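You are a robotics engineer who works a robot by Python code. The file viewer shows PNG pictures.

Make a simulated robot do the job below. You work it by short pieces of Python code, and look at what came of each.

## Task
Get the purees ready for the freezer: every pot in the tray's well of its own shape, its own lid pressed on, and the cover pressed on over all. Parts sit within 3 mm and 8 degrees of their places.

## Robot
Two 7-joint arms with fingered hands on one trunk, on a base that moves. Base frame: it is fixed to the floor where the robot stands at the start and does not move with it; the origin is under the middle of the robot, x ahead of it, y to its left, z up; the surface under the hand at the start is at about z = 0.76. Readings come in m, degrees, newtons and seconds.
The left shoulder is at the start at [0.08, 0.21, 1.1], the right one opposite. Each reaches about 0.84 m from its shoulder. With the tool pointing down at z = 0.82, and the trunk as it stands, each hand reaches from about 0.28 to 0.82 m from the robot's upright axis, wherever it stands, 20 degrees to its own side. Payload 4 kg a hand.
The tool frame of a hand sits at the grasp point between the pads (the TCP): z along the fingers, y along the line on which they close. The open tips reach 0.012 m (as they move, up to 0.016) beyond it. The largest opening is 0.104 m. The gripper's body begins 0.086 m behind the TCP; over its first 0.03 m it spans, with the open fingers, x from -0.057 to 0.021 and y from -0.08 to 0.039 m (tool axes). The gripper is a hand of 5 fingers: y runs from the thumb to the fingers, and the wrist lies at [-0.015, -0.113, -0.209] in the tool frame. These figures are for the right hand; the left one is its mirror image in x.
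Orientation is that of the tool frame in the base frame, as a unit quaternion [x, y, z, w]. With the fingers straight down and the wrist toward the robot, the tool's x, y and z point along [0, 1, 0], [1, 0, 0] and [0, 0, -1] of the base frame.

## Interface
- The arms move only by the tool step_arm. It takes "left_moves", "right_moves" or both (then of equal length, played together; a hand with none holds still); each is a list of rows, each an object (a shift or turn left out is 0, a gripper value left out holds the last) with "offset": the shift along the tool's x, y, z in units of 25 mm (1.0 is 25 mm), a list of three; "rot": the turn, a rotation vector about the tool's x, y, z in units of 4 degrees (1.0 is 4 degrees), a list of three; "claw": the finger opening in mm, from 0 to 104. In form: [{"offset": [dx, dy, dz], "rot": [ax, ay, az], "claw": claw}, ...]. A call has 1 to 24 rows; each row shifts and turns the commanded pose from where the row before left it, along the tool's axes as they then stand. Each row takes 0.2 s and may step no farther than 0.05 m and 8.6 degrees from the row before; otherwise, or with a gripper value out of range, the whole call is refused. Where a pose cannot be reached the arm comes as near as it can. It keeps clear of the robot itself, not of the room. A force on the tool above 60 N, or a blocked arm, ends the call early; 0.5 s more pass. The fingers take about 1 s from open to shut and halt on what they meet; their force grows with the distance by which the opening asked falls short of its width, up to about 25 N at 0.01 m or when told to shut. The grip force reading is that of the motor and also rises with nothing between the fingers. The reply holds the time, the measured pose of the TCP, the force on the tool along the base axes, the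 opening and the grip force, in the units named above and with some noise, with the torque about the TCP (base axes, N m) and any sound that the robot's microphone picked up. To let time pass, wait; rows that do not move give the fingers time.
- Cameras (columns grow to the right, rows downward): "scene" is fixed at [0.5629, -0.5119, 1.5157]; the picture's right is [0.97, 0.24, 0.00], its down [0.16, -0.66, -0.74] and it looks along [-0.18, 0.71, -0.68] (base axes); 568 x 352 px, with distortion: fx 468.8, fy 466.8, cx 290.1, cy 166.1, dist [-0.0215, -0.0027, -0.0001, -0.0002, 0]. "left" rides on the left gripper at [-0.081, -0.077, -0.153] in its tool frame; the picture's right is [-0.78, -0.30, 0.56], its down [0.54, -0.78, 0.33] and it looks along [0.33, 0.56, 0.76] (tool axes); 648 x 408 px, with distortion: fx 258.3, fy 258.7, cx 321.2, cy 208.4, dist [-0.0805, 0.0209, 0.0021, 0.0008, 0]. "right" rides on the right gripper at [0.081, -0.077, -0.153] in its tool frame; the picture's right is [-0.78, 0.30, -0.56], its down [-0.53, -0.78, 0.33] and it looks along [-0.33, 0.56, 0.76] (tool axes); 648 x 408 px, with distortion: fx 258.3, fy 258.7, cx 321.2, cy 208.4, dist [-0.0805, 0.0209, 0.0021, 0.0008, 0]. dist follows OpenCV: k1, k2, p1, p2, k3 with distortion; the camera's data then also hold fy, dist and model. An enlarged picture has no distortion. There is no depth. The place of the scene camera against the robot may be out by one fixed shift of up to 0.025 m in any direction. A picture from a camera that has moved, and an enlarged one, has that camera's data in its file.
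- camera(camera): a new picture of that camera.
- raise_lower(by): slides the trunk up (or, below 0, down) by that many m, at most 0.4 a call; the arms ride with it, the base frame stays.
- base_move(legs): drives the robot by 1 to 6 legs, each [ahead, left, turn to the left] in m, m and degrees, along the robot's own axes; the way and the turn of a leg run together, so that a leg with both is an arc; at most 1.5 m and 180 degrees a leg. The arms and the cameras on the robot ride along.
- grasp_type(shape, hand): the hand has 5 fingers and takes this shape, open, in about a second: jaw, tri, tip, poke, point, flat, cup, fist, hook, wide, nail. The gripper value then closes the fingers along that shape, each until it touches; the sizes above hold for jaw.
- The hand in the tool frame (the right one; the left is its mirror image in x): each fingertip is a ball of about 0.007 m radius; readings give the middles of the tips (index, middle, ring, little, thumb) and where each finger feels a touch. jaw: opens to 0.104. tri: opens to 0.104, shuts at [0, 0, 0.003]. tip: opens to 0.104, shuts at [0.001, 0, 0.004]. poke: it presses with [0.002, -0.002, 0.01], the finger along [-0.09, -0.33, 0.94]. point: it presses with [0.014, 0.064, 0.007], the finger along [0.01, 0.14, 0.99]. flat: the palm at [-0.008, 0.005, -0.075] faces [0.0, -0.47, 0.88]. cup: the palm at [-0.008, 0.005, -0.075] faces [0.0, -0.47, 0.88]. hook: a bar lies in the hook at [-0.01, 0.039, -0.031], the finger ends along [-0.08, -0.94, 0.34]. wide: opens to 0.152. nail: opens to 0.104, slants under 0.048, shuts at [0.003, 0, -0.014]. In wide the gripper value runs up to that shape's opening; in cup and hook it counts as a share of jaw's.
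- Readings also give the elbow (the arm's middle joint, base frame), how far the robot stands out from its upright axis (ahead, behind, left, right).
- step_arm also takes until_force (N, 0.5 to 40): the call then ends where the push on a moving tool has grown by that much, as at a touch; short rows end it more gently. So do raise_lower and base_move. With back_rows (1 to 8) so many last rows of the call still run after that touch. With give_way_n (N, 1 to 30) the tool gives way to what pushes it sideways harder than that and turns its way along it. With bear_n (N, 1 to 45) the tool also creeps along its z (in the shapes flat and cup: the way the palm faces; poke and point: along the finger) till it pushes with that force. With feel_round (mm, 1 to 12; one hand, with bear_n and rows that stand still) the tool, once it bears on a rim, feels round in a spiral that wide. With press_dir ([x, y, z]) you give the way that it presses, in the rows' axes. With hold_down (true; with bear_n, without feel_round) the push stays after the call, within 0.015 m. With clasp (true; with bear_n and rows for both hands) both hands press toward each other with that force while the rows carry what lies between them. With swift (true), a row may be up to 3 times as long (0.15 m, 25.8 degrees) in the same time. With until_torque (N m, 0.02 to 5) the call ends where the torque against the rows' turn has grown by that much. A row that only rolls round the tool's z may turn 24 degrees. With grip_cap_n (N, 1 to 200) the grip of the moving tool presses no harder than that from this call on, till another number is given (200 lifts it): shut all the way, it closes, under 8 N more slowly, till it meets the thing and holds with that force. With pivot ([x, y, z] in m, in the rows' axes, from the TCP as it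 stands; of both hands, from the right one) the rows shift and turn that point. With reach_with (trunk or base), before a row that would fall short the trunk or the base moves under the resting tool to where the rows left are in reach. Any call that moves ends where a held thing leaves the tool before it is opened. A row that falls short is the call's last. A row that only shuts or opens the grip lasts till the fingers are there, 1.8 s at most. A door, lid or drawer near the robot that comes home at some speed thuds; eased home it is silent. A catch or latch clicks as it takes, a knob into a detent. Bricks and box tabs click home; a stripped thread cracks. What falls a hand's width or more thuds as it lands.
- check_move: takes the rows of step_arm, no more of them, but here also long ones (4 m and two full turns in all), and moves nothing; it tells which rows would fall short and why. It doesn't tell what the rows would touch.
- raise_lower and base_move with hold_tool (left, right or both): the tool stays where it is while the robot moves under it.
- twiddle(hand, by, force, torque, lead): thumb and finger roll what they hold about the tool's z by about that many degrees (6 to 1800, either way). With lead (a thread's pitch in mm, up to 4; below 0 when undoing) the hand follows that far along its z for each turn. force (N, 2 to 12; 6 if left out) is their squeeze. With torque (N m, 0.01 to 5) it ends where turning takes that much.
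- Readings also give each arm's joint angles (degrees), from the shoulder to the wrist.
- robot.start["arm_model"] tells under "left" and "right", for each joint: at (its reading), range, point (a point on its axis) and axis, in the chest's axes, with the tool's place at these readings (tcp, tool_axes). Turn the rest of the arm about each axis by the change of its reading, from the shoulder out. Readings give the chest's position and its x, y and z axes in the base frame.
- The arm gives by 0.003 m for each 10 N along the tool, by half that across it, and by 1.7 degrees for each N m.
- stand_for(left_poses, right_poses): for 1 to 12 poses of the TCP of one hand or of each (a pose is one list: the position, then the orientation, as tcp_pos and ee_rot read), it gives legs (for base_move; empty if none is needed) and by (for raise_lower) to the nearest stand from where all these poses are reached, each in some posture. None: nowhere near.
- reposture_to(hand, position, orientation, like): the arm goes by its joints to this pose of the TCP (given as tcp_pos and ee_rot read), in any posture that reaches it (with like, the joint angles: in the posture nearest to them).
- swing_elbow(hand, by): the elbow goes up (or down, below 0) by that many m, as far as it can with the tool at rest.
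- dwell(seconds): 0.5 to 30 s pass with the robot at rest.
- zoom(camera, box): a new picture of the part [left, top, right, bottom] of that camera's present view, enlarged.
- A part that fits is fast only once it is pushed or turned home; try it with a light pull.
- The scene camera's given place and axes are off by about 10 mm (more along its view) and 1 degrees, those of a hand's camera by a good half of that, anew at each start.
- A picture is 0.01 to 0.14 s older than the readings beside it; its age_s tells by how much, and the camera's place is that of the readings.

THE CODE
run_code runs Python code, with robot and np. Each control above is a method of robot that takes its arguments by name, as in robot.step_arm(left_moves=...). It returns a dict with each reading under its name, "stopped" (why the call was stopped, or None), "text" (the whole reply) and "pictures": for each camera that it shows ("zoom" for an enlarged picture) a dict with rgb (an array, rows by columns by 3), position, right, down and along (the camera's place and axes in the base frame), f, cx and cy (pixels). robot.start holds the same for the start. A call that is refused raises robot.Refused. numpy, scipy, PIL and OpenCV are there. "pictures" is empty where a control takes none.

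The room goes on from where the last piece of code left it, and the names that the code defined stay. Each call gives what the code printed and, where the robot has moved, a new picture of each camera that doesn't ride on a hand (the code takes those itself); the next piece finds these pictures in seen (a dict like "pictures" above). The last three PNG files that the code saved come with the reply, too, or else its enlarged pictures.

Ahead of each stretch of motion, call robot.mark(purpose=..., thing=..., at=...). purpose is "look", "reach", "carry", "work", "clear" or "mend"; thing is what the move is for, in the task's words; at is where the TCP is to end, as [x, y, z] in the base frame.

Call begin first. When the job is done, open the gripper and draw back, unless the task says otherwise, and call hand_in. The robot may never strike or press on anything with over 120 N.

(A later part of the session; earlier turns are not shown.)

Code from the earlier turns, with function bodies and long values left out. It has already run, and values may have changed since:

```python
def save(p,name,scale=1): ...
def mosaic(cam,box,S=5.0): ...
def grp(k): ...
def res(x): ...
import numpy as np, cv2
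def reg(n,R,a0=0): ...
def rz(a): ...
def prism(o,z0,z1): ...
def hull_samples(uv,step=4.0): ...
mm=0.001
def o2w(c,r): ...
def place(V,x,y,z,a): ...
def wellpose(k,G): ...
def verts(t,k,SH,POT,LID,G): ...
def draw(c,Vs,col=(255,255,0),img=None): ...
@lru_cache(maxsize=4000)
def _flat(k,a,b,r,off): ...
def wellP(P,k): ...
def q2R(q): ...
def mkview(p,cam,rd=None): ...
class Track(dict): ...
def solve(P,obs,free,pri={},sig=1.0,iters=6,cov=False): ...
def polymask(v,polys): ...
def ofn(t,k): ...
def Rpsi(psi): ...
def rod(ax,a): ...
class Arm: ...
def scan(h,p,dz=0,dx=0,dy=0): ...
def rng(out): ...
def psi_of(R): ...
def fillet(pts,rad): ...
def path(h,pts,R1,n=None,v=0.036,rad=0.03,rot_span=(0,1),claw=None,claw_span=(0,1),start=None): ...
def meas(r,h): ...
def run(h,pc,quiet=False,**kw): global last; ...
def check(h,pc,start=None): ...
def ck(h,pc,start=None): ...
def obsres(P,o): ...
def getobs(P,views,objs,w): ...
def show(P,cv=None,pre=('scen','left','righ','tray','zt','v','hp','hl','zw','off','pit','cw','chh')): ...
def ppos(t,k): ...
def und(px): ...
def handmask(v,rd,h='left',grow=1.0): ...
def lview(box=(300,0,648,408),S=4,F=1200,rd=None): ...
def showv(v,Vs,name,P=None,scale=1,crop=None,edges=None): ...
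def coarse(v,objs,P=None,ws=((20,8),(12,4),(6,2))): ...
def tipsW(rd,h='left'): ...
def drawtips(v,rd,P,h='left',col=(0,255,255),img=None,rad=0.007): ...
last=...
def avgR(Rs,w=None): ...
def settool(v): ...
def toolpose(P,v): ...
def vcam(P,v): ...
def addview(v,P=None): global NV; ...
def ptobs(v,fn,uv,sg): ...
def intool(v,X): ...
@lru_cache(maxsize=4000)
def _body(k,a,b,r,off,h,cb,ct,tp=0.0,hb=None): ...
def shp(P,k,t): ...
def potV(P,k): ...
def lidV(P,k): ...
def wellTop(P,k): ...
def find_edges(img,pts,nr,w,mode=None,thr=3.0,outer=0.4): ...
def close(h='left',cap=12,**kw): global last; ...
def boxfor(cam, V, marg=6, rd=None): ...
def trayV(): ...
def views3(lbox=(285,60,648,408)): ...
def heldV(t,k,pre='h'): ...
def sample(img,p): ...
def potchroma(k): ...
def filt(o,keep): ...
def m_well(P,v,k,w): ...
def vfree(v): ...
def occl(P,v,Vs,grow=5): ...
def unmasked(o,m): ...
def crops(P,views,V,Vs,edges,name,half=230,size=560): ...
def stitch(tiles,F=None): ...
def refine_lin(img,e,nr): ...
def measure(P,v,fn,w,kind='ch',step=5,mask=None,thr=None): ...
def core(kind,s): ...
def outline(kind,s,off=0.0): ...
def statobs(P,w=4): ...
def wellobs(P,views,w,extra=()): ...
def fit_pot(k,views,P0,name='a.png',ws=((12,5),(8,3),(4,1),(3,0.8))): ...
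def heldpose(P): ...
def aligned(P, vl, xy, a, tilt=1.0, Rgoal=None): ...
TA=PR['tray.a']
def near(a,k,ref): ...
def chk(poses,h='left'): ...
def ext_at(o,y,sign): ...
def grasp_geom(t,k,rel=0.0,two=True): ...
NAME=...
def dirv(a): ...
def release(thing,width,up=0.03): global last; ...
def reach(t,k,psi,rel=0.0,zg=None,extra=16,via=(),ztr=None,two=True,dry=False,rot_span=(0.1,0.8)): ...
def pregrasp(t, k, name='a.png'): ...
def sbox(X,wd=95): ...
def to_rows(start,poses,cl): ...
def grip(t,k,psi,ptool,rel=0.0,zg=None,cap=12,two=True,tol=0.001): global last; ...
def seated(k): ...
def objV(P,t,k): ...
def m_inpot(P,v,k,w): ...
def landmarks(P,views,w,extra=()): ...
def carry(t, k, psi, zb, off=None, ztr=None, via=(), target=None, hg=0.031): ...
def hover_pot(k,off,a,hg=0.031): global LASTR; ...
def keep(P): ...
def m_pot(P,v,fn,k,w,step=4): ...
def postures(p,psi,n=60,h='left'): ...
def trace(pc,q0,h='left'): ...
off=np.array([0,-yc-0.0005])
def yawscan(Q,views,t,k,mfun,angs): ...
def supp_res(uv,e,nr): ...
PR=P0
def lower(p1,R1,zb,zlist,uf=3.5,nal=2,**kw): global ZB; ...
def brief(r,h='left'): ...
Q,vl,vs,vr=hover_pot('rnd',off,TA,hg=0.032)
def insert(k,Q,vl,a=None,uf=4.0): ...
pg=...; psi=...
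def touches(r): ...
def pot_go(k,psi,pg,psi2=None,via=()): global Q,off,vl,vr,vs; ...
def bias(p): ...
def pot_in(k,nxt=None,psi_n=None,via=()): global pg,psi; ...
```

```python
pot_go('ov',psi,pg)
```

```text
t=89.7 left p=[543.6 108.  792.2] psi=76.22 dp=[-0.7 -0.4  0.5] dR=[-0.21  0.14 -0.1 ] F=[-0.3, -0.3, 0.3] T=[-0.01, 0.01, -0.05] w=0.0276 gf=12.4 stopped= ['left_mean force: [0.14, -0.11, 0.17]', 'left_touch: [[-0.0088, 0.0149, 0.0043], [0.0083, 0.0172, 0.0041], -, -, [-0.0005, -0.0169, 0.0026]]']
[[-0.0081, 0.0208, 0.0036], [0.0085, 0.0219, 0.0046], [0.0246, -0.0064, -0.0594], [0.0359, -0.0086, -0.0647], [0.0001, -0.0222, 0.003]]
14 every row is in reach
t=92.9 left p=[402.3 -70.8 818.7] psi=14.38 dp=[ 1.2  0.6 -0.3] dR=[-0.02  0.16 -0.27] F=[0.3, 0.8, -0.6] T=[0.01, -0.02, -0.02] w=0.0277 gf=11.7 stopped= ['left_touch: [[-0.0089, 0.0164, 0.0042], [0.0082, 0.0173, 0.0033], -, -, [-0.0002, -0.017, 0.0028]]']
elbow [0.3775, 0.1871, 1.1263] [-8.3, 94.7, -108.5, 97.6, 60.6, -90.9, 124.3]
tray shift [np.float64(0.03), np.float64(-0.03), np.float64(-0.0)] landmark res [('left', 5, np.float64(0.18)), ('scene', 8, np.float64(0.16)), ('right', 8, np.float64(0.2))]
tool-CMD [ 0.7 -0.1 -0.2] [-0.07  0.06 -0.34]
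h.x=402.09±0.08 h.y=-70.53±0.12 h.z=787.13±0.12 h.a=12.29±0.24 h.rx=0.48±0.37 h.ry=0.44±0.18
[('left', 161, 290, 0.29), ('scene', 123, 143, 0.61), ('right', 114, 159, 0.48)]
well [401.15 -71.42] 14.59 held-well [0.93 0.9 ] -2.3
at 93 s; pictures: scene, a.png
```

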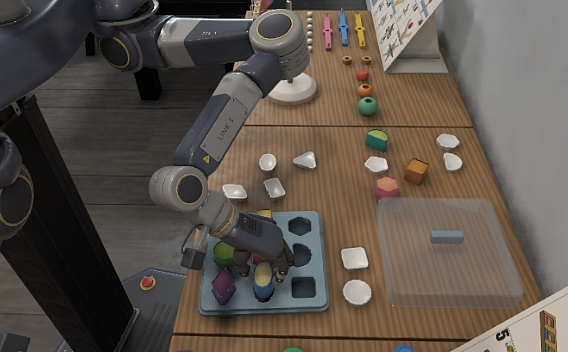

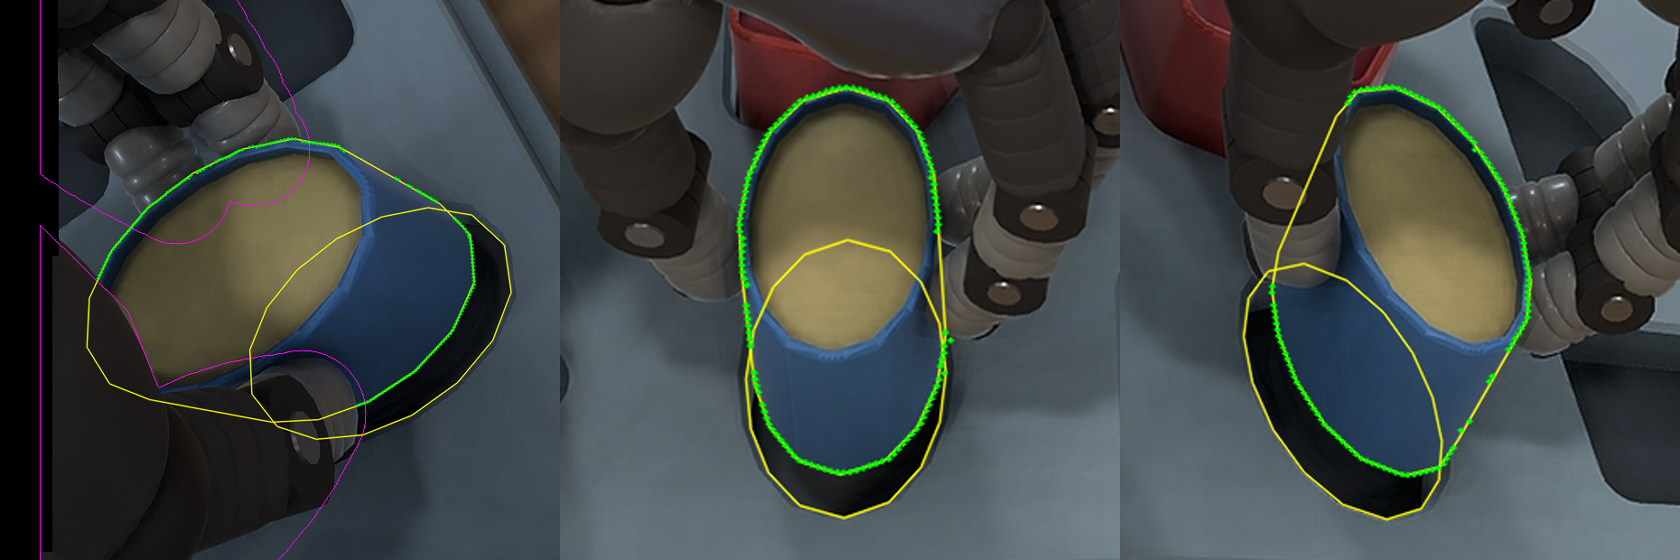

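```python
pot_in('ov','sq',0)
```

```text
t=94.9 left p=[401.4 -72.9 804. ] psi=16.67 dp=[0. 0. 0.] dR=[ 0.02  0.12 -0.28] F=[-0.4, 0.1, -0.6] T=[-0.02, 0.01, 0.02] w=0.0277 gf=12.0 stopped=stopped in row 8 (left hand): the force on the tool changed by as much as was asked; the c ['left_touch: [[-0.0102, 0.0156, 0.0036], [0.0073, 0.0163, 0.0034], -, -, [-0.0003, -0.0168, 0.0043]]']
base of held thing at z = 772.4
not on the floor
at 95 s; pictures: scene, b.png
```

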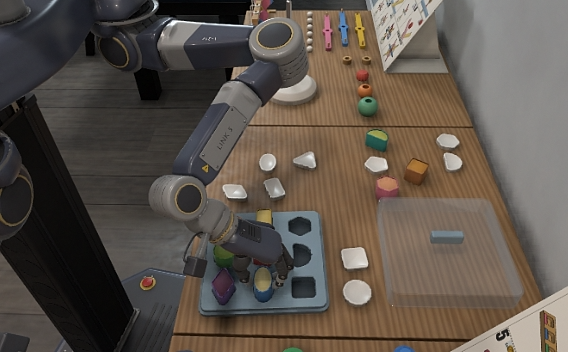

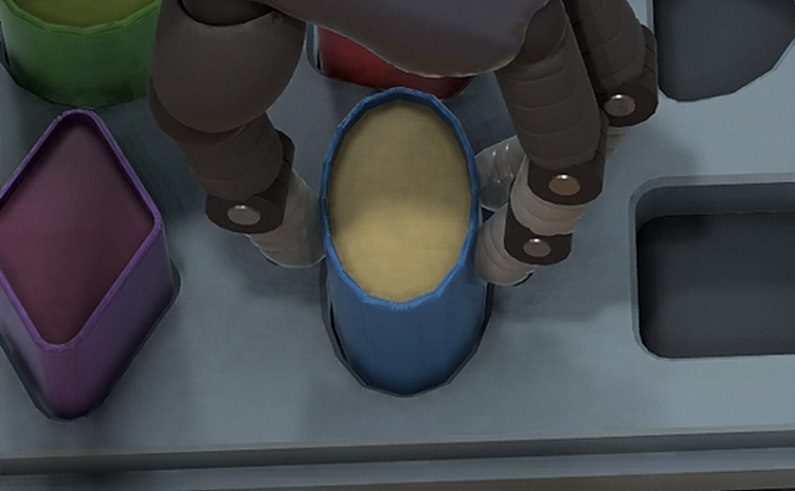

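```python
Q,vl,vs,vr=hover_pot('ov',off,TA,hg=0.0315)
```

```text
tray shift [np.float64(-0.01), np.float64(0.05), np.float64(-0.03)] landmark res [('left', 2, np.float64(0.15)), ('scene', 7, np.float64(0.15)), ('right', 7, np.float64(0.17))]
tool-CMD [ 0.3 -0.3  0.7] [ 0.02 -0.09 -0.32]
h.x=401.39±0.14 h.y=-71.22±0.15 h.z=773.00±0.13 h.a=16.59±0.28 h.rx=1.46±0.41 h.ry=0.08±0.26
[('left', 128, 290, 0.49), ('scene', 88, 141, 0.47), ('right', 110, 156, 0.47)]
well [401.11 -71.38] 14.57 held-well [0.28 0.16] 2.02
at 95 s; pictures: a.png
```

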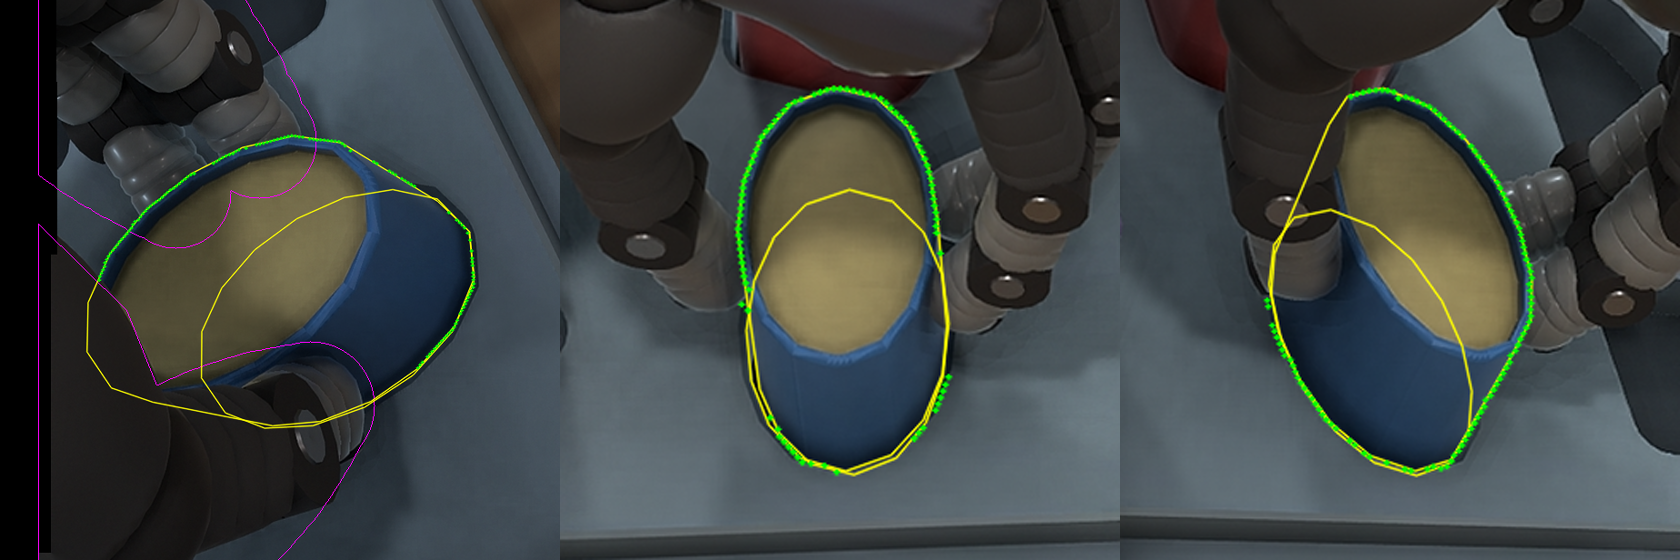

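```python
robot.mark(purpose='carry',thing='oval pot',at=[0.401,-0.072,0.797])
Q['h.a']-=0.4; Q['h.rx']*=0.7
pot_in('ov','sq',0)
```

```text
t=97.2 left p=[401.  -72.1 796.8] psi=15.37 dp=[0. 0. 0.] dR=[ 0.05 -0.2   0.03] F=[-0.2, -0.4, 0.4] T=[-0.01, -0.03, -0.01] w=0.0277 gf=11.1 stopped=stopped in row 8 (left hand): the force on the tool changed by as much as was asked; the c ['left_touch: [[-0.0093, 0.0163, 0.0032], [0.009, 0.0168, 0.0033], -, -, [0.0, -0.0174, 0.0028]]']
base of held thing at z = 765.4
t=98.7 left p=[401.3 -72.  796.3] psi=15.37 dp=[ 0.6  0.2 -0.9] dR=[ 0.03 -0.04  0.03] F=[-0.2, -0.9, -0.3] T=[0.03, 0.0, -0.01] w=0.0403 gf=0.1 stopped= ['left_mean force: [-0.25, -0.08, 0.66]']
18 every row is in reach
t=103.4 left p=[661.4 294.1 789.9] psi=-21.76 dp=[ 0.9 -0.8 -1.3] dR=[-0.06  0.09 -0.18] F=[0.5, 1.1, 0.1] T=[0.01, 0.01, 0.02] w=0.0558 gf=0.1 stopped= []
elbow [0.2786, 0.4347, 1.0629] [45.0, 82.4, -99.7, 56.9, 97.1, -41.3, -13.3]
in tool frame [ 0.4 -0.5 29.8] tool-CMD [-0.1 -0.3 -1.2] n 121 0.26
at 103 s; pictures: scene, b.png, a.png
```

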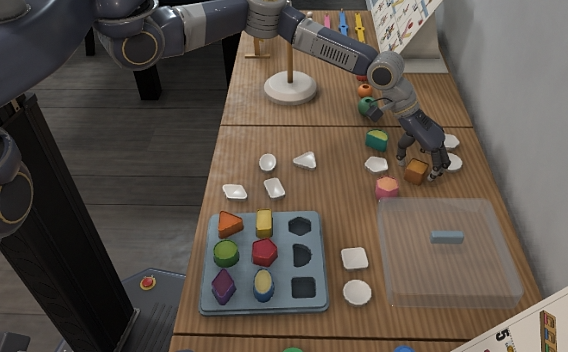

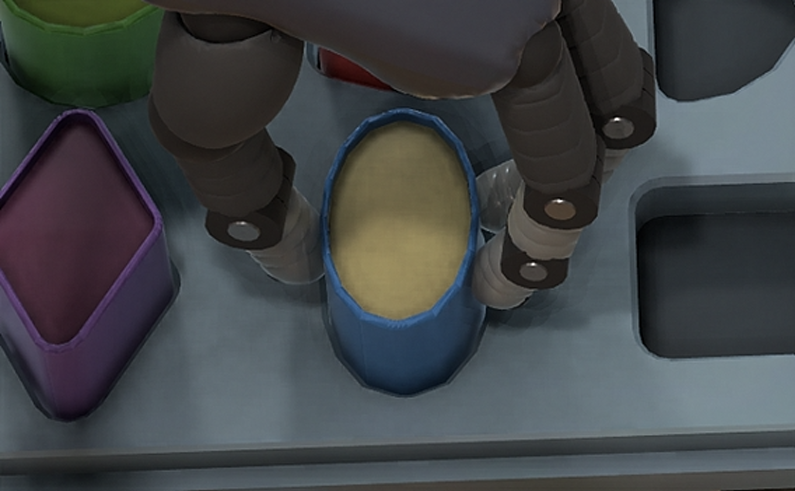

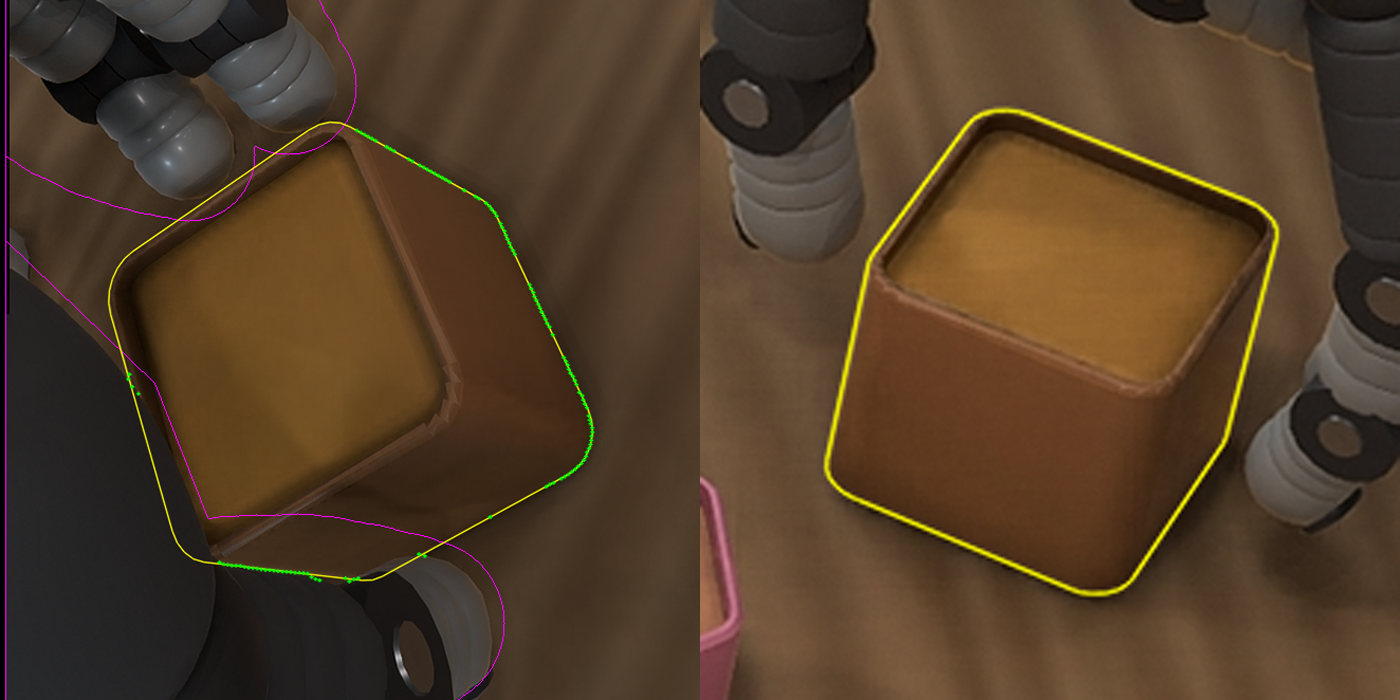

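```python
pot_go('sq',psi,pg)
```

```text
t=105.1 left p=[659.8 295.  791.8] psi=-21.76 dp=[-0.7  0.1  0.6] dR=[ 0.03  0.16 -0.18] F=[0.4, -0.2, -0.5] T=[-0.02, 0.02, -0.02] w=0.0375 gf=12.3 stopped= ['left_touch: [[-0.0087, 0.0228, 0.004], [0.0094, 0.0218, 0.0038], -, -, [0.0, -0.0202, 0.0023]]']
[[-0.009, 0.0259, 0.0038], [0.009, 0.0269, 0.0045], [0.0253, -0.0075, -0.0602], [0.036, -0.0078, -0.0664], [0.0003, -0.0268, 0.0025]]
18 every row is in reach
t=109.0 left p=[469.3 -53.  820.8] psi=14.38 dp=[-2.   0.2  1.8] dR=[-0.09  0.07 -0.27] F=[-0.5, 0.3, -0.2] T=[0.01, -0.01, -0.03] w=0.0378 gf=11.8 stopped= ['left_touch: [[-0.009, 0.0204, 0.004], [0.0093, 0.0202, 0.0047], -, -, [-0.0002, -0.0214, 0.003]]']
elbow [0.3751, 0.2122, 1.1428] [-3.0, 97.7, -111.3, 90.7, 62.0, -81.8, 114.7]
tray shift [np.float64(-0.11), np.float64(-0.18), np.float64(0.07)] landmark res [('left', 3, np.float64(0.28)), ('scene', 7, np.float64(0.22)), ('right', 9, np.float64(0.23))]
tool-CMD [-2.2  0.   1.2] [-0.07  0.12 -0.27]
h.x=469.21±0.10 h.y=-52.89±0.08 h.z=788.75±0.12 h.a=14.52±0.20 h.rx=-0.14±0.26 h.ry=1.33±0.23
[('left', 169, 316, 0.19), ('scene', 143, 157, 0.6), ('right', 102, 154, 0.33)]
well [470.79 -53.34] 14.64 held-well [-1.59  0.45] -0.12
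at 109 s; pictures: scene, a.png
```

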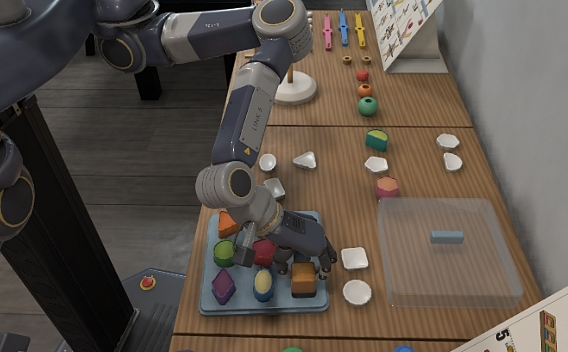

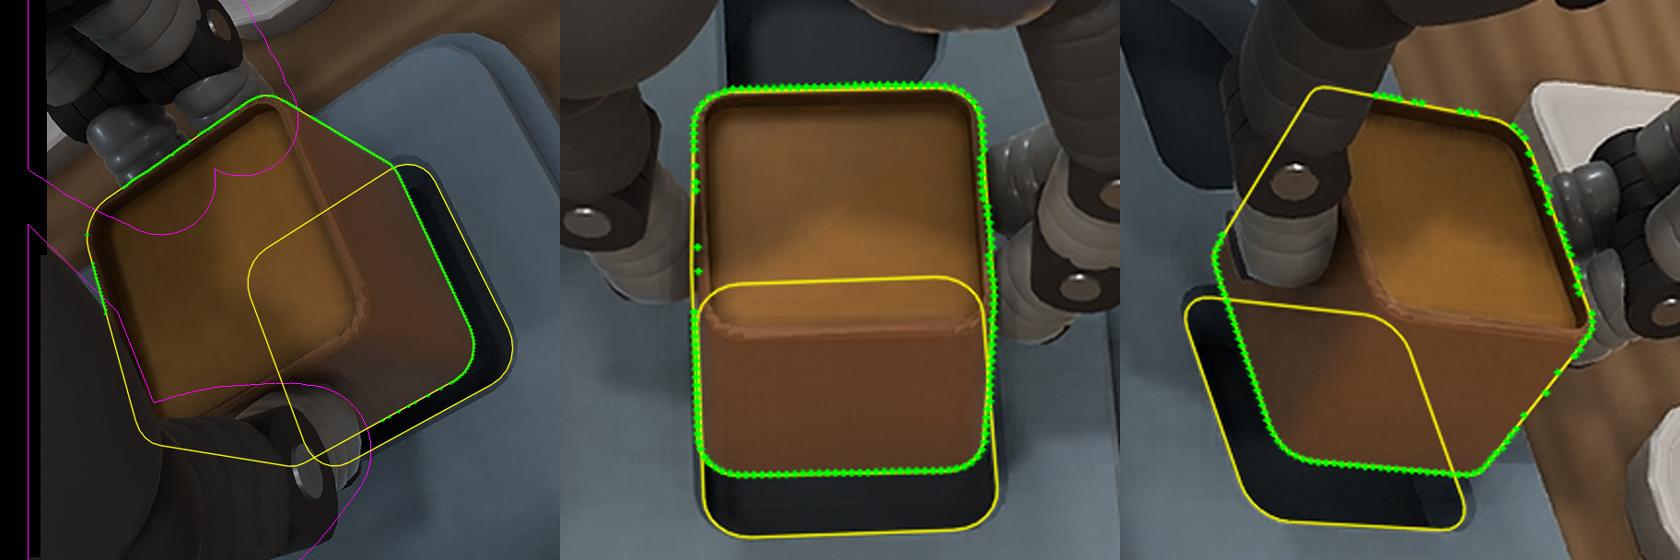

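```python
insert.__defaults__=(None,5.0)
pot_in('sq','D',68)
```

```text
t=112.2 left p=[472.6 -55.1 796.7] psi=14.95 dp=[0. 0. 0.] dR=[0.14 0.31 0.18] F=[-0.5, 0.8, 0.0] T=[0.02, -0.02, 0.0] w=0.0376 gf=11.8 stopped=stopped in row 13 (left hand): the force on the tool changed by as much as was asked; the  ['left_touch: [[-0.009, 0.0211, 0.0031], [0.0085, 0.0212, 0.0045], -, -, [-0.0001, -0.021, 0.0031]]']
base of held thing at z = 764.9
t=113.5 left p=[472.4 -55.  795.4] psi=14.95 dp=[ 2.2 -1.4 -1. ] dR=[0.14 0.31 0.18] F=[0.0, -0.1, -0.7] T=[0.0, 0.01, 0.0] w=0.0479 gf=0.0 stopped= ['left_mean force: [0.03, 0.22, 0.19]']
18 every row is in reach
t=117.6 left p=[567.1 390.7 788.6] psi=67.99 dp=[ 1.6 -1.5 -2.6] dR=[-0.09  0.13 -0.26] F=[0.3, 0.3, -0.3] T=[0.01, -0.01, 0.01] w=0.048 gf=0.0 stopped= []
elbow [0.2762, 0.437, 1.122] [45.8, 92.6, -115.5, 75.9, 61.0, -74.1, 109.1]
in tool frame [ 1.6 -1.2 28.4] tool-CMD [ 1.5 -0.7 -2.6] n 218 0.44
at 118 s; pictures: scene, b.png, a.png
```

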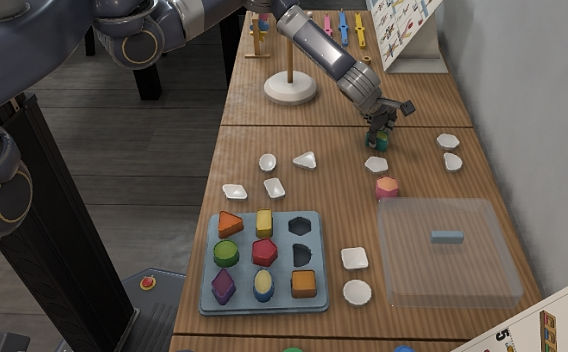

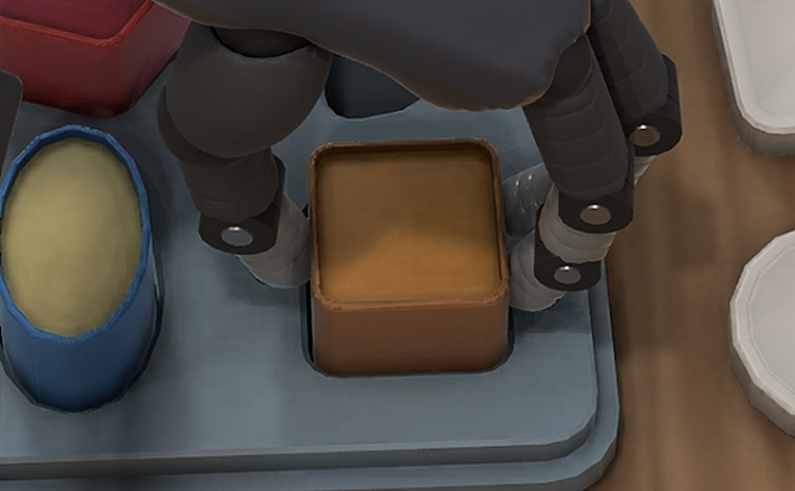

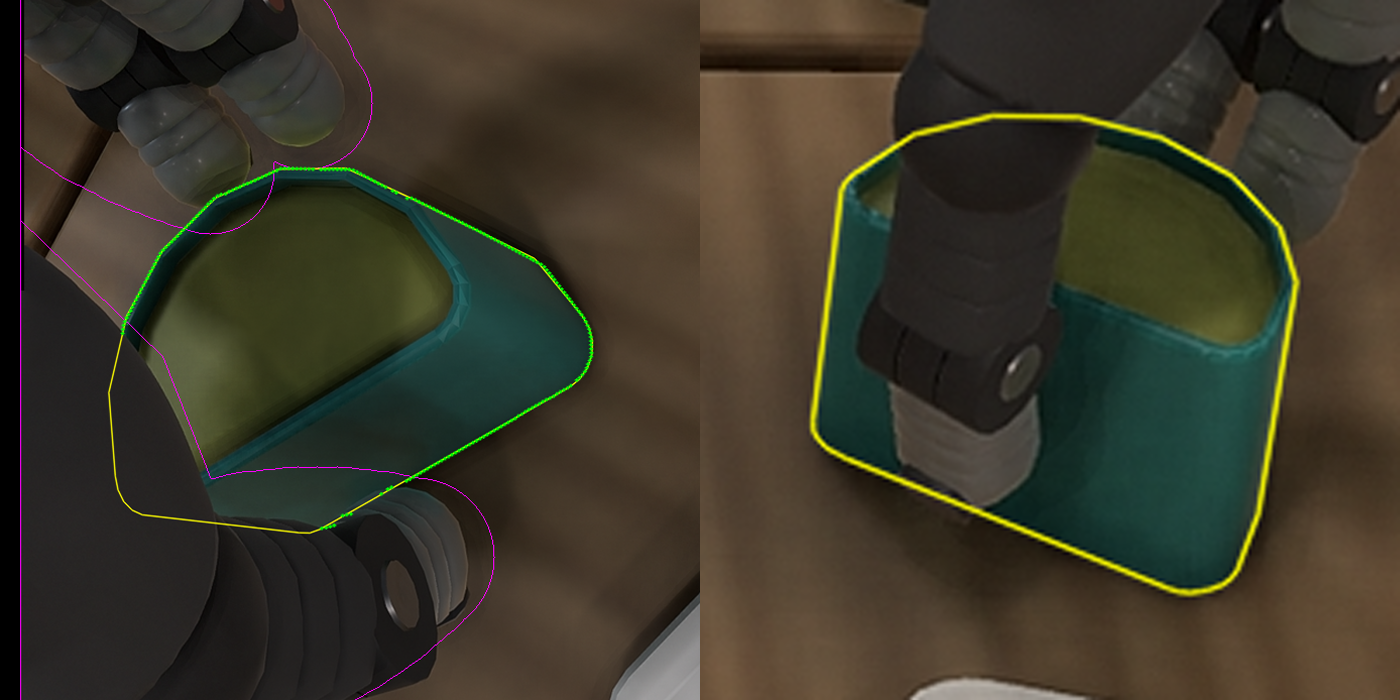

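```python
pot_go('D',psi,pg)
```

```text
t=119.0 left p=[564.  392.  790.8] psi=68.32 dp=[-1.5 -0.2 -0.4] dR=[-0.2   0.16  0.08] F=[-0.2, 0.6, 0.6] T=[-0.01, 0.0, 0.02] w=0.0276 gf=11.8 stopped= ['left_touch: [[-0.0082, 0.0149, 0.0041], [0.008, 0.0146, 0.0032], -, -, [-0.001, -0.0172, 0.0034]]']
[[-0.0093, 0.02, 0.0038], [0.0089, 0.0202, 0.0044], [0.0249, -0.0072, -0.0585], [0.0369, -0.0085, -0.0624], [-0.0001, -0.022, 0.0032]]
18 every row is in reach
t=123.4 left p=[454.3  16.7 820.4] psi=14.63 dp=[0.3 0.  1.4] dR=[-0.16 -0.02 -0.02] F=[0.0, 0.6, 0.3] T=[0.0, 0.02, 0.03] w=0.0272 gf=11.6 stopped= ['left_touch: [[-0.0077, 0.0151, 0.0035], [0.0071, 0.0152, 0.0042], -, -, [-0.0001, -0.0166, 0.0023]]']
elbow [0.3687, 0.289, 1.1215] [11.4, 91.8, -108.1, 103.6, 52.1, -85.3, 114.3]
tray shift [np.float64(-0.01), np.float64(0.12), np.float64(0.01)] landmark res [('left', 5, np.float64(0.3)), ('scene', 9, np.float64(0.24)), ('right', 9, np.float64(0.31))]
tool-CMD [-0.5 -0.1  0.9] [-0.12  0.08  0.05]
h.x=452.36±0.07 h.y=15.30±0.11 h.z=788.99±0.14 h.a=13.44±0.21 h.rx=-1.22±0.34 h.ry=-0.32±0.20
[('left', 179, 304, 0.4), ('scene', 113, 137, 0.53), ('right', 109, 148, 0.42)]
well [452.7   16.48] 14.65 held-well [-0.34 -1.19] -1.21
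at 123 s; pictures: scene, a.png
```

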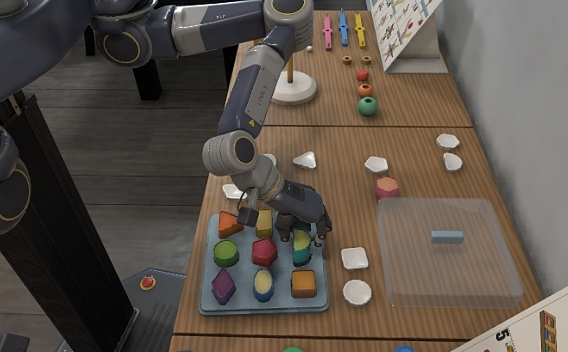

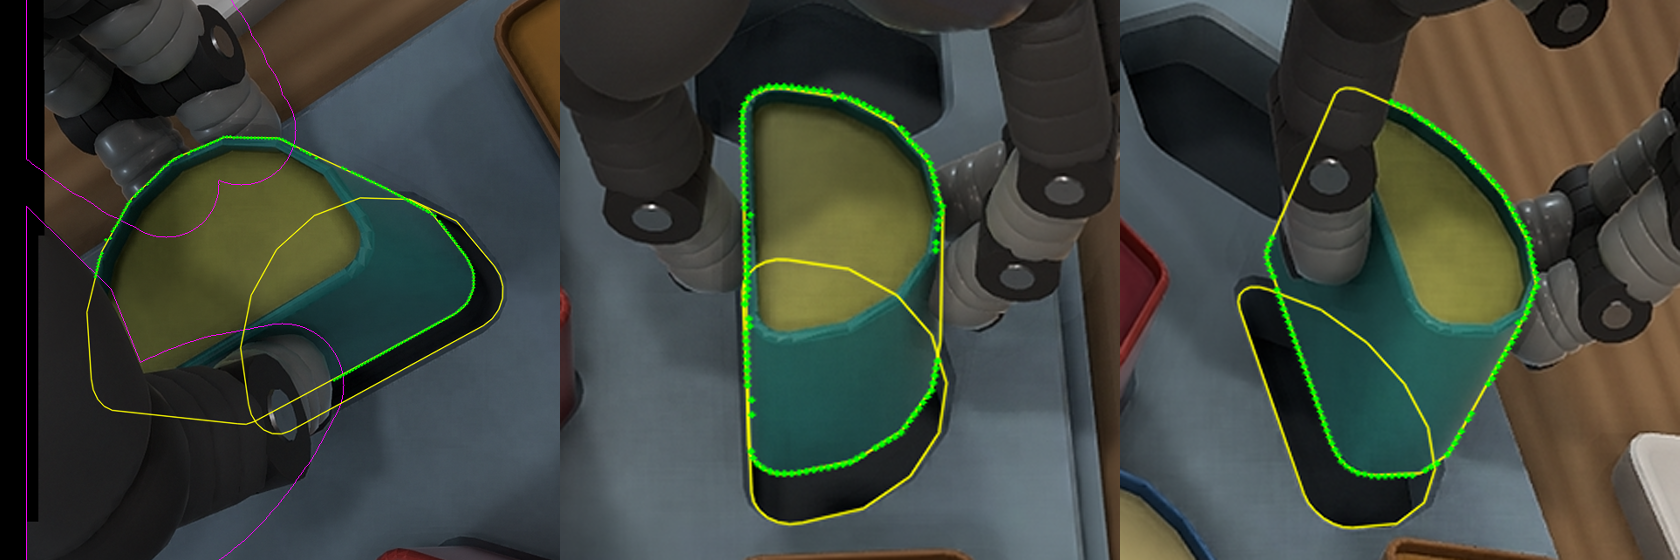

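```python
pot_in('D','hex',15)
```

```text
t=126.7 left p=[455.   18.6 796.1] psi=15.69 dp=[0. 0. 0.] dR=[-0.48  0.05 -0.18] F=[0.7, -0.8, 0.3] T=[0.01, 0.02, 0.02] w=0.0261 gf=12.1 stopped=stopped in row 13 (left hand): the force on the tool changed by as much as was asked; the  ['left_touch: [[-0.0089, 0.0142, 0.0042], [0.007, 0.0146, 0.0038], -, -, [-0.0014, -0.0175, 0.0028]]']
base of held thing at z = 764.9
t=128.2 left p=[454.9  18.5 796. ] psi=15.69 dp=[0.9 1.2 0.2] dR=[-0.48  0.05 -0.18] F=[-0.5, -0.4, 0.0] T=[-0.02, -0.03, 0.01] w=0.0387 gf=0.0 stopped= ['left_mean force: [0.33, -0.13, 0.17]']
13 every row is in reach
t=131.3 left p=[598.4 228.  791.6] psi=10.71 dp=[-1.1  1.6  0.4] dR=[ 0.06  0.25 -0.02] F=[0.0, 0.2, -1.0] T=[0.01, -0.02, 0.01] w=0.0601 gf=0.1 stopped= []
elbow [0.2902, 0.4278, 1.1057] [42.5, 90.1, -110.4, 85.2, 54.2, -52.0, 72.2]
in tool frame [-2.3 -0.6 32. ] tool-CMD [-0.3  2.3  1. ] n 310 0.17
at 131 s; pictures: scene, b.png, a.png
```

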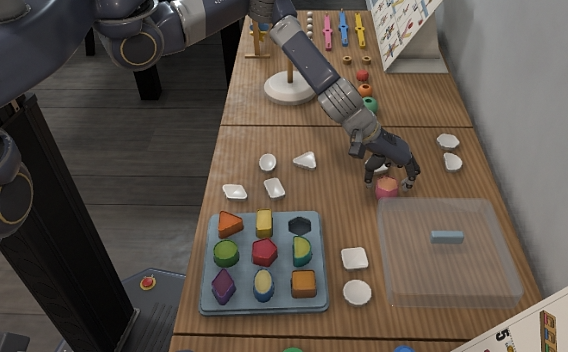

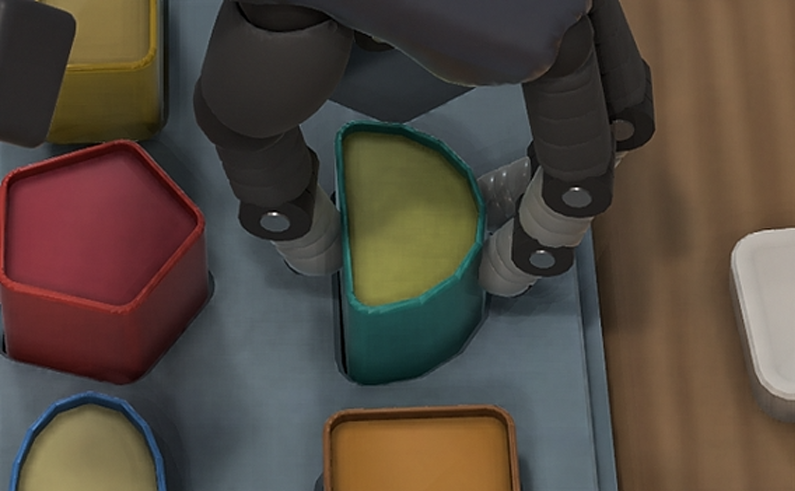

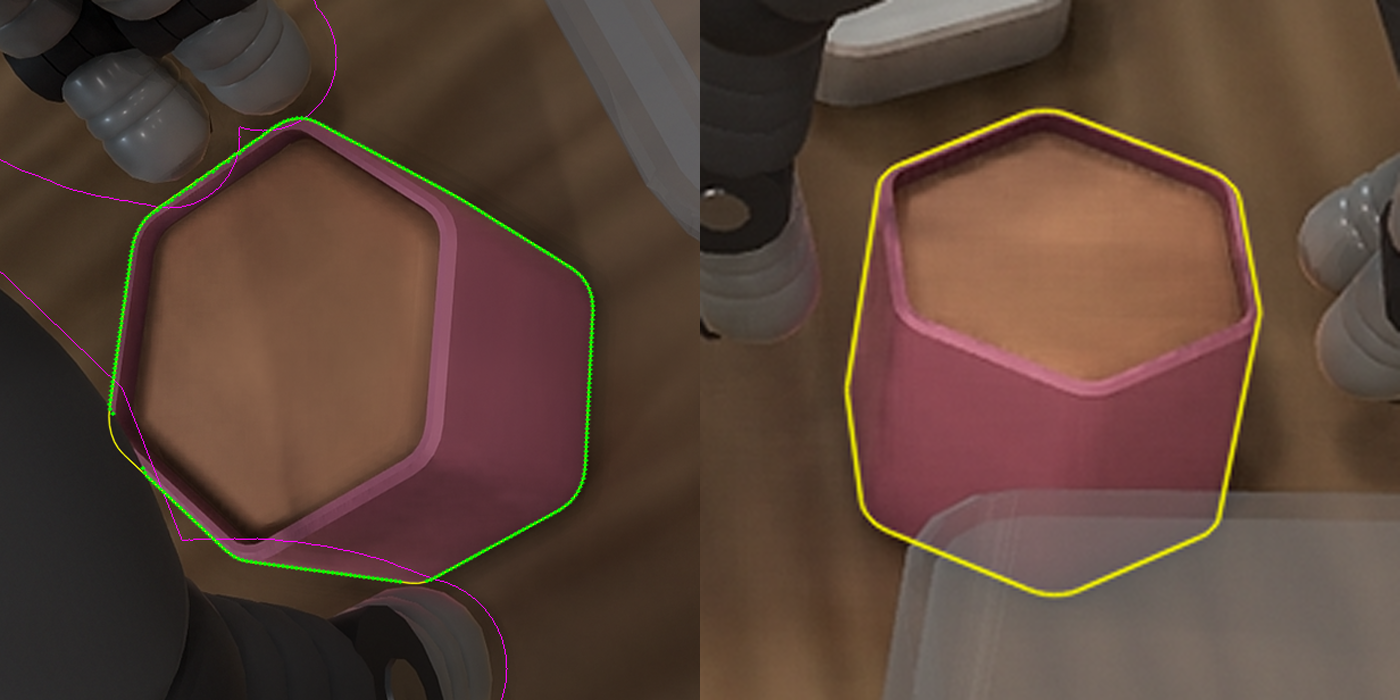

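```python
pot_go('hex',psi,pg)
```

```text
t=132.9 left p=[600.7 225.9 789.5] psi=10.71 dp=[ 1.2 -0.5 -1.7] dR=[ 0.06  0.25 -0.02] F=[0.4, -0.7, 0.7] T=[-0.02, -0.02, 0.01] w=0.0394 gf=12.1 stopped= ['left_touch: [[-0.0088, 0.0215, 0.0045], [0.0091, 0.0218, 0.0043], -, -, [-0.0009, -0.0236, 0.0029]]']
[[-0.0088, 0.0268, 0.0038], [0.0092, 0.0276, 0.0043], [0.0257, -0.007, -0.0598], [0.0343, -0.0076, -0.0663], [-0.0002, -0.0279, 0.0026]]
12 every row is in reach
t=135.8 left p=[435.7  85.5 819.6] psi=14.47 dp=[ 0.8 -0.7  0.6] dR=[-0.02  0.16 -0.18] F=[0.1, 0.5, -0.5] T=[0.0, 0.0, 0.04] w=0.0393 gf=11.7 stopped= ['left_touch: [[-0.0091, 0.0214, 0.0041], [0.0077, 0.0214, 0.0041], -, -, [0.0004, -0.0227, 0.0035]]']
elbow [0.3396, 0.3603, 1.1179] [26.4, 91.8, -108.7, 115.8, 47.5, -84.3, 112.2]
tray shift [np.float64(-0.01), np.float64(0.09), np.float64(-0.0)] landmark res [('left', 6, np.float64(0.21)), ('scene', 9, np.float64(0.27)), ('right', 9, np.float64(0.36))]
tool-CMD [ 0.2  0.2 -0.8] [-0.06 -0.05 -0.12]
h.x=435.15±0.07 h.y=85.78±0.08 h.z=787.99±0.10 h.a=14.15±0.25 h.rx=-1.31±0.29 h.ry=-0.08±0.22
[('left', 212, 307, 0.24), ('scene', 130, 134, 0.54), ('right', 124, 150, 0.39)]
well [434.36  86.18] 14.65 held-well [ 0.79 -0.41] -0.5
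at 136 s; pictures: scene, a.png
```

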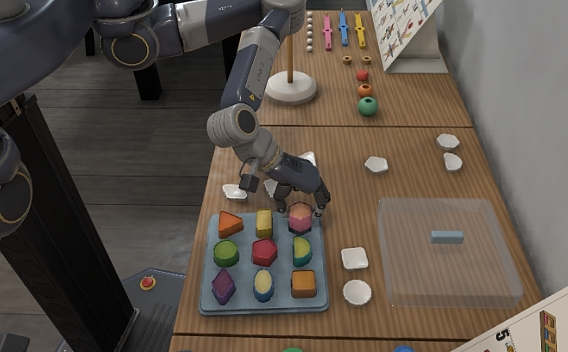

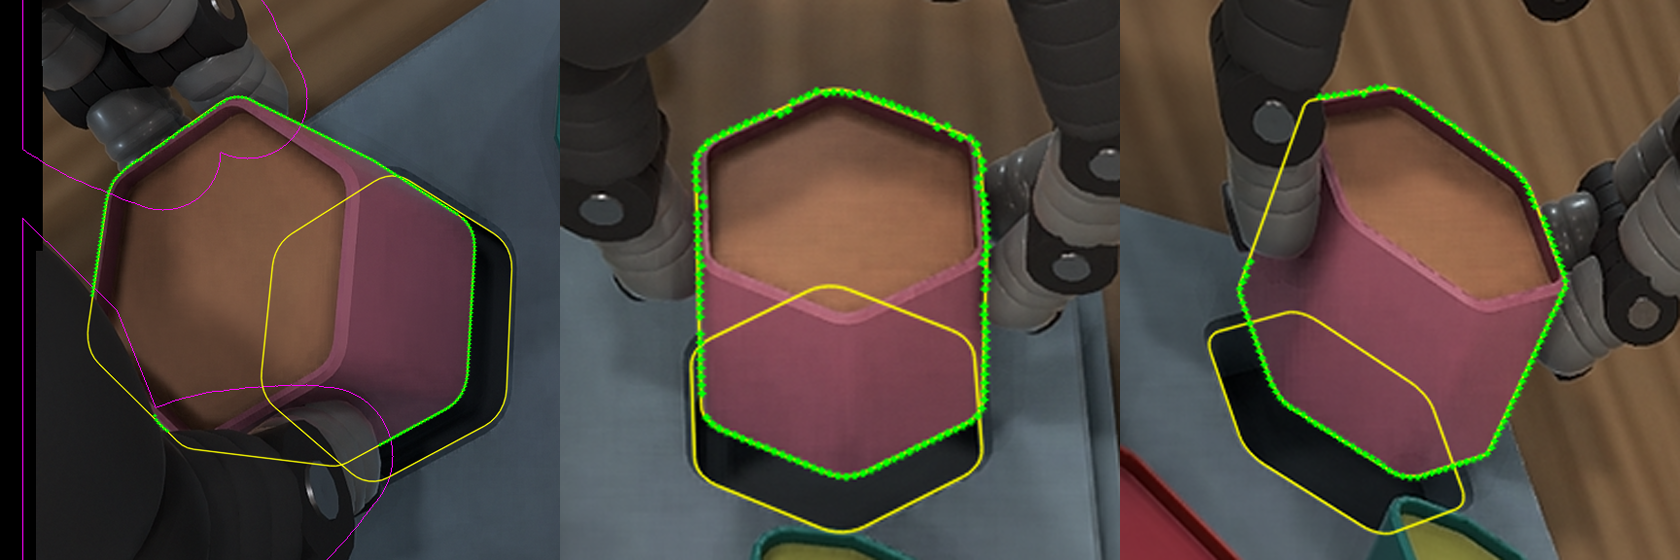

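```python
def reach_lid(k,psi,rel=0.0,via=(),dry=False,ztr=0.84):
    return reach('lid',k,psi,rel,zg=PR['zt']*mm+0.0165,extra=14,via=via,ztr=ztr,dry=dry)
if pot_in('hex'):
    release('hexagonal pot',51); seated('hex')
    psi=near(ppos('lid','sq')[1],'sq',15)
    r=reach_lid('sq',psi)
    if r is not None: pg=pregrasp('lid','sq')
```

```text
t=139.0 left p=[435.6  86.4 793. ] psi=14.95 dp=[0. 0. 0.] dR=[-0.18 -0.05 -0.19] F=[0.3, -0.1, 0.9] T=[0.0, 0.04, -0.01] w=0.0395 gf=12.1 stopped=stopped in row 13 (left hand): the force on the tool changed by as much as was asked; the  ['left_touch: [[-0.0093, 0.0219, 0.0036], [0.0076, 0.0226, 0.0042], -, -, [-0.0012, -0.0229, 0.0025]]']
base of held thing at z = 762.1
t=140.3 left p=[435.3  86.4 792.7] psi=14.95 dp=[1.  0.  0.4] dR=[-0.18 -0.05 -0.19] F=[-0.1, -0.5, -0.3] T=[0.01, -0.05, -0.03] w=0.0503 gf=0.0 stopped= ['left_mean force: [-0.04, 0.0, 0.44]']
9 every row is in reach
t=142.6 left p=[554.6  36.2 781.1] psi=18.71 dp=[ 1.  -0.5  4.4] dR=[ 0.07  0.09 -0.06] F=[-0.6, -0.4, 0.2] T=[-0.01, 0.0, 0.03] w=0.0598 gf=0.1 stopped= []
elbow [0.3709, 0.2908, 1.0861] [12.1, 85.3, -108.3, 82.6, 49.0, -75.4, 101.9]
in tool frame [ 0.4 -0.2 20.6] tool-CMD [-0.1 -0.4  4.1] n 208 0.1
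at 143 s; pictures: scene, b.png, a.png
```

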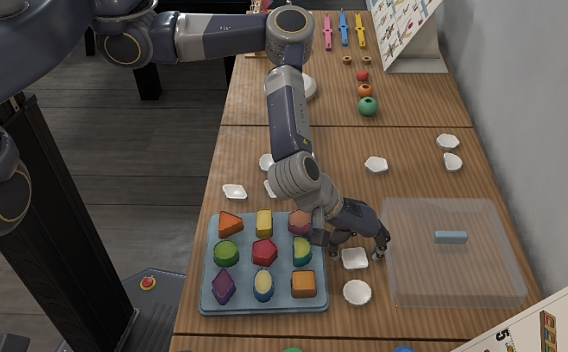

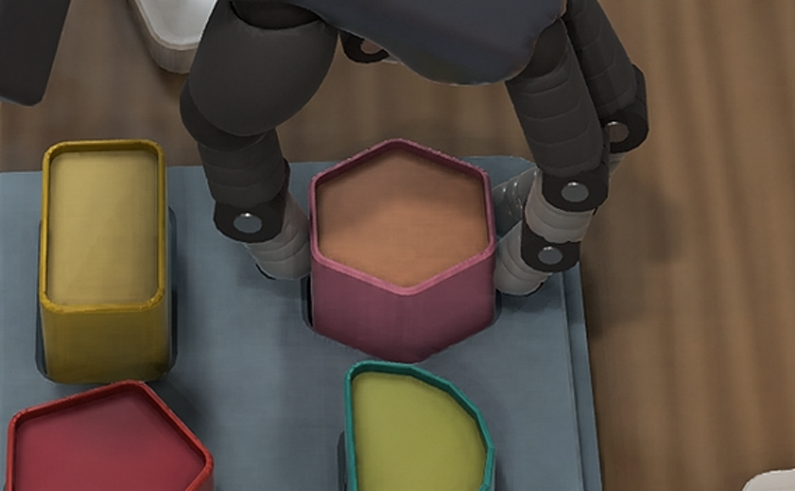

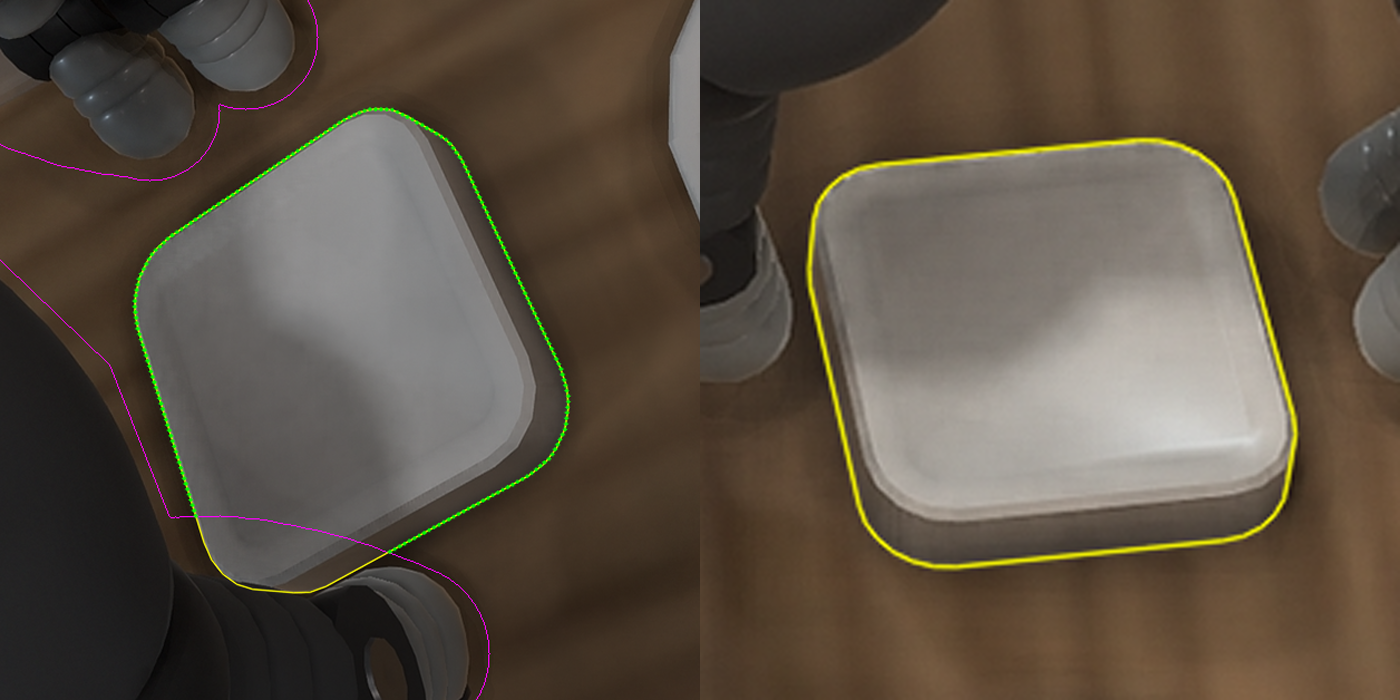

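```python
MS3=stitch(mosaic('scene',[325,175,535,320],5)); VS3=mkview(MS3,'scene'); save(MS3,'a.png',1.3)
MR3=stitch(mosaic('right',[270,20,420,145],6),1500); save(MR3,'b.png',1.3)
ML3=stitch(mosaic('left',[200,60,420,260],4),1000); save(ML3,'c.png')
print(last['left_fingertips'])
```

```text
[[-0.0092, 0.0382, 0.0039], [0.008, 0.0377, 0.0041], [0.0252, -0.007, -0.0549], [0.0362, -0.008, -0.0622], [0.0001, -0.0388, 0.0028]]
at 143 s; pictures: a.png, b.png, c.png
```

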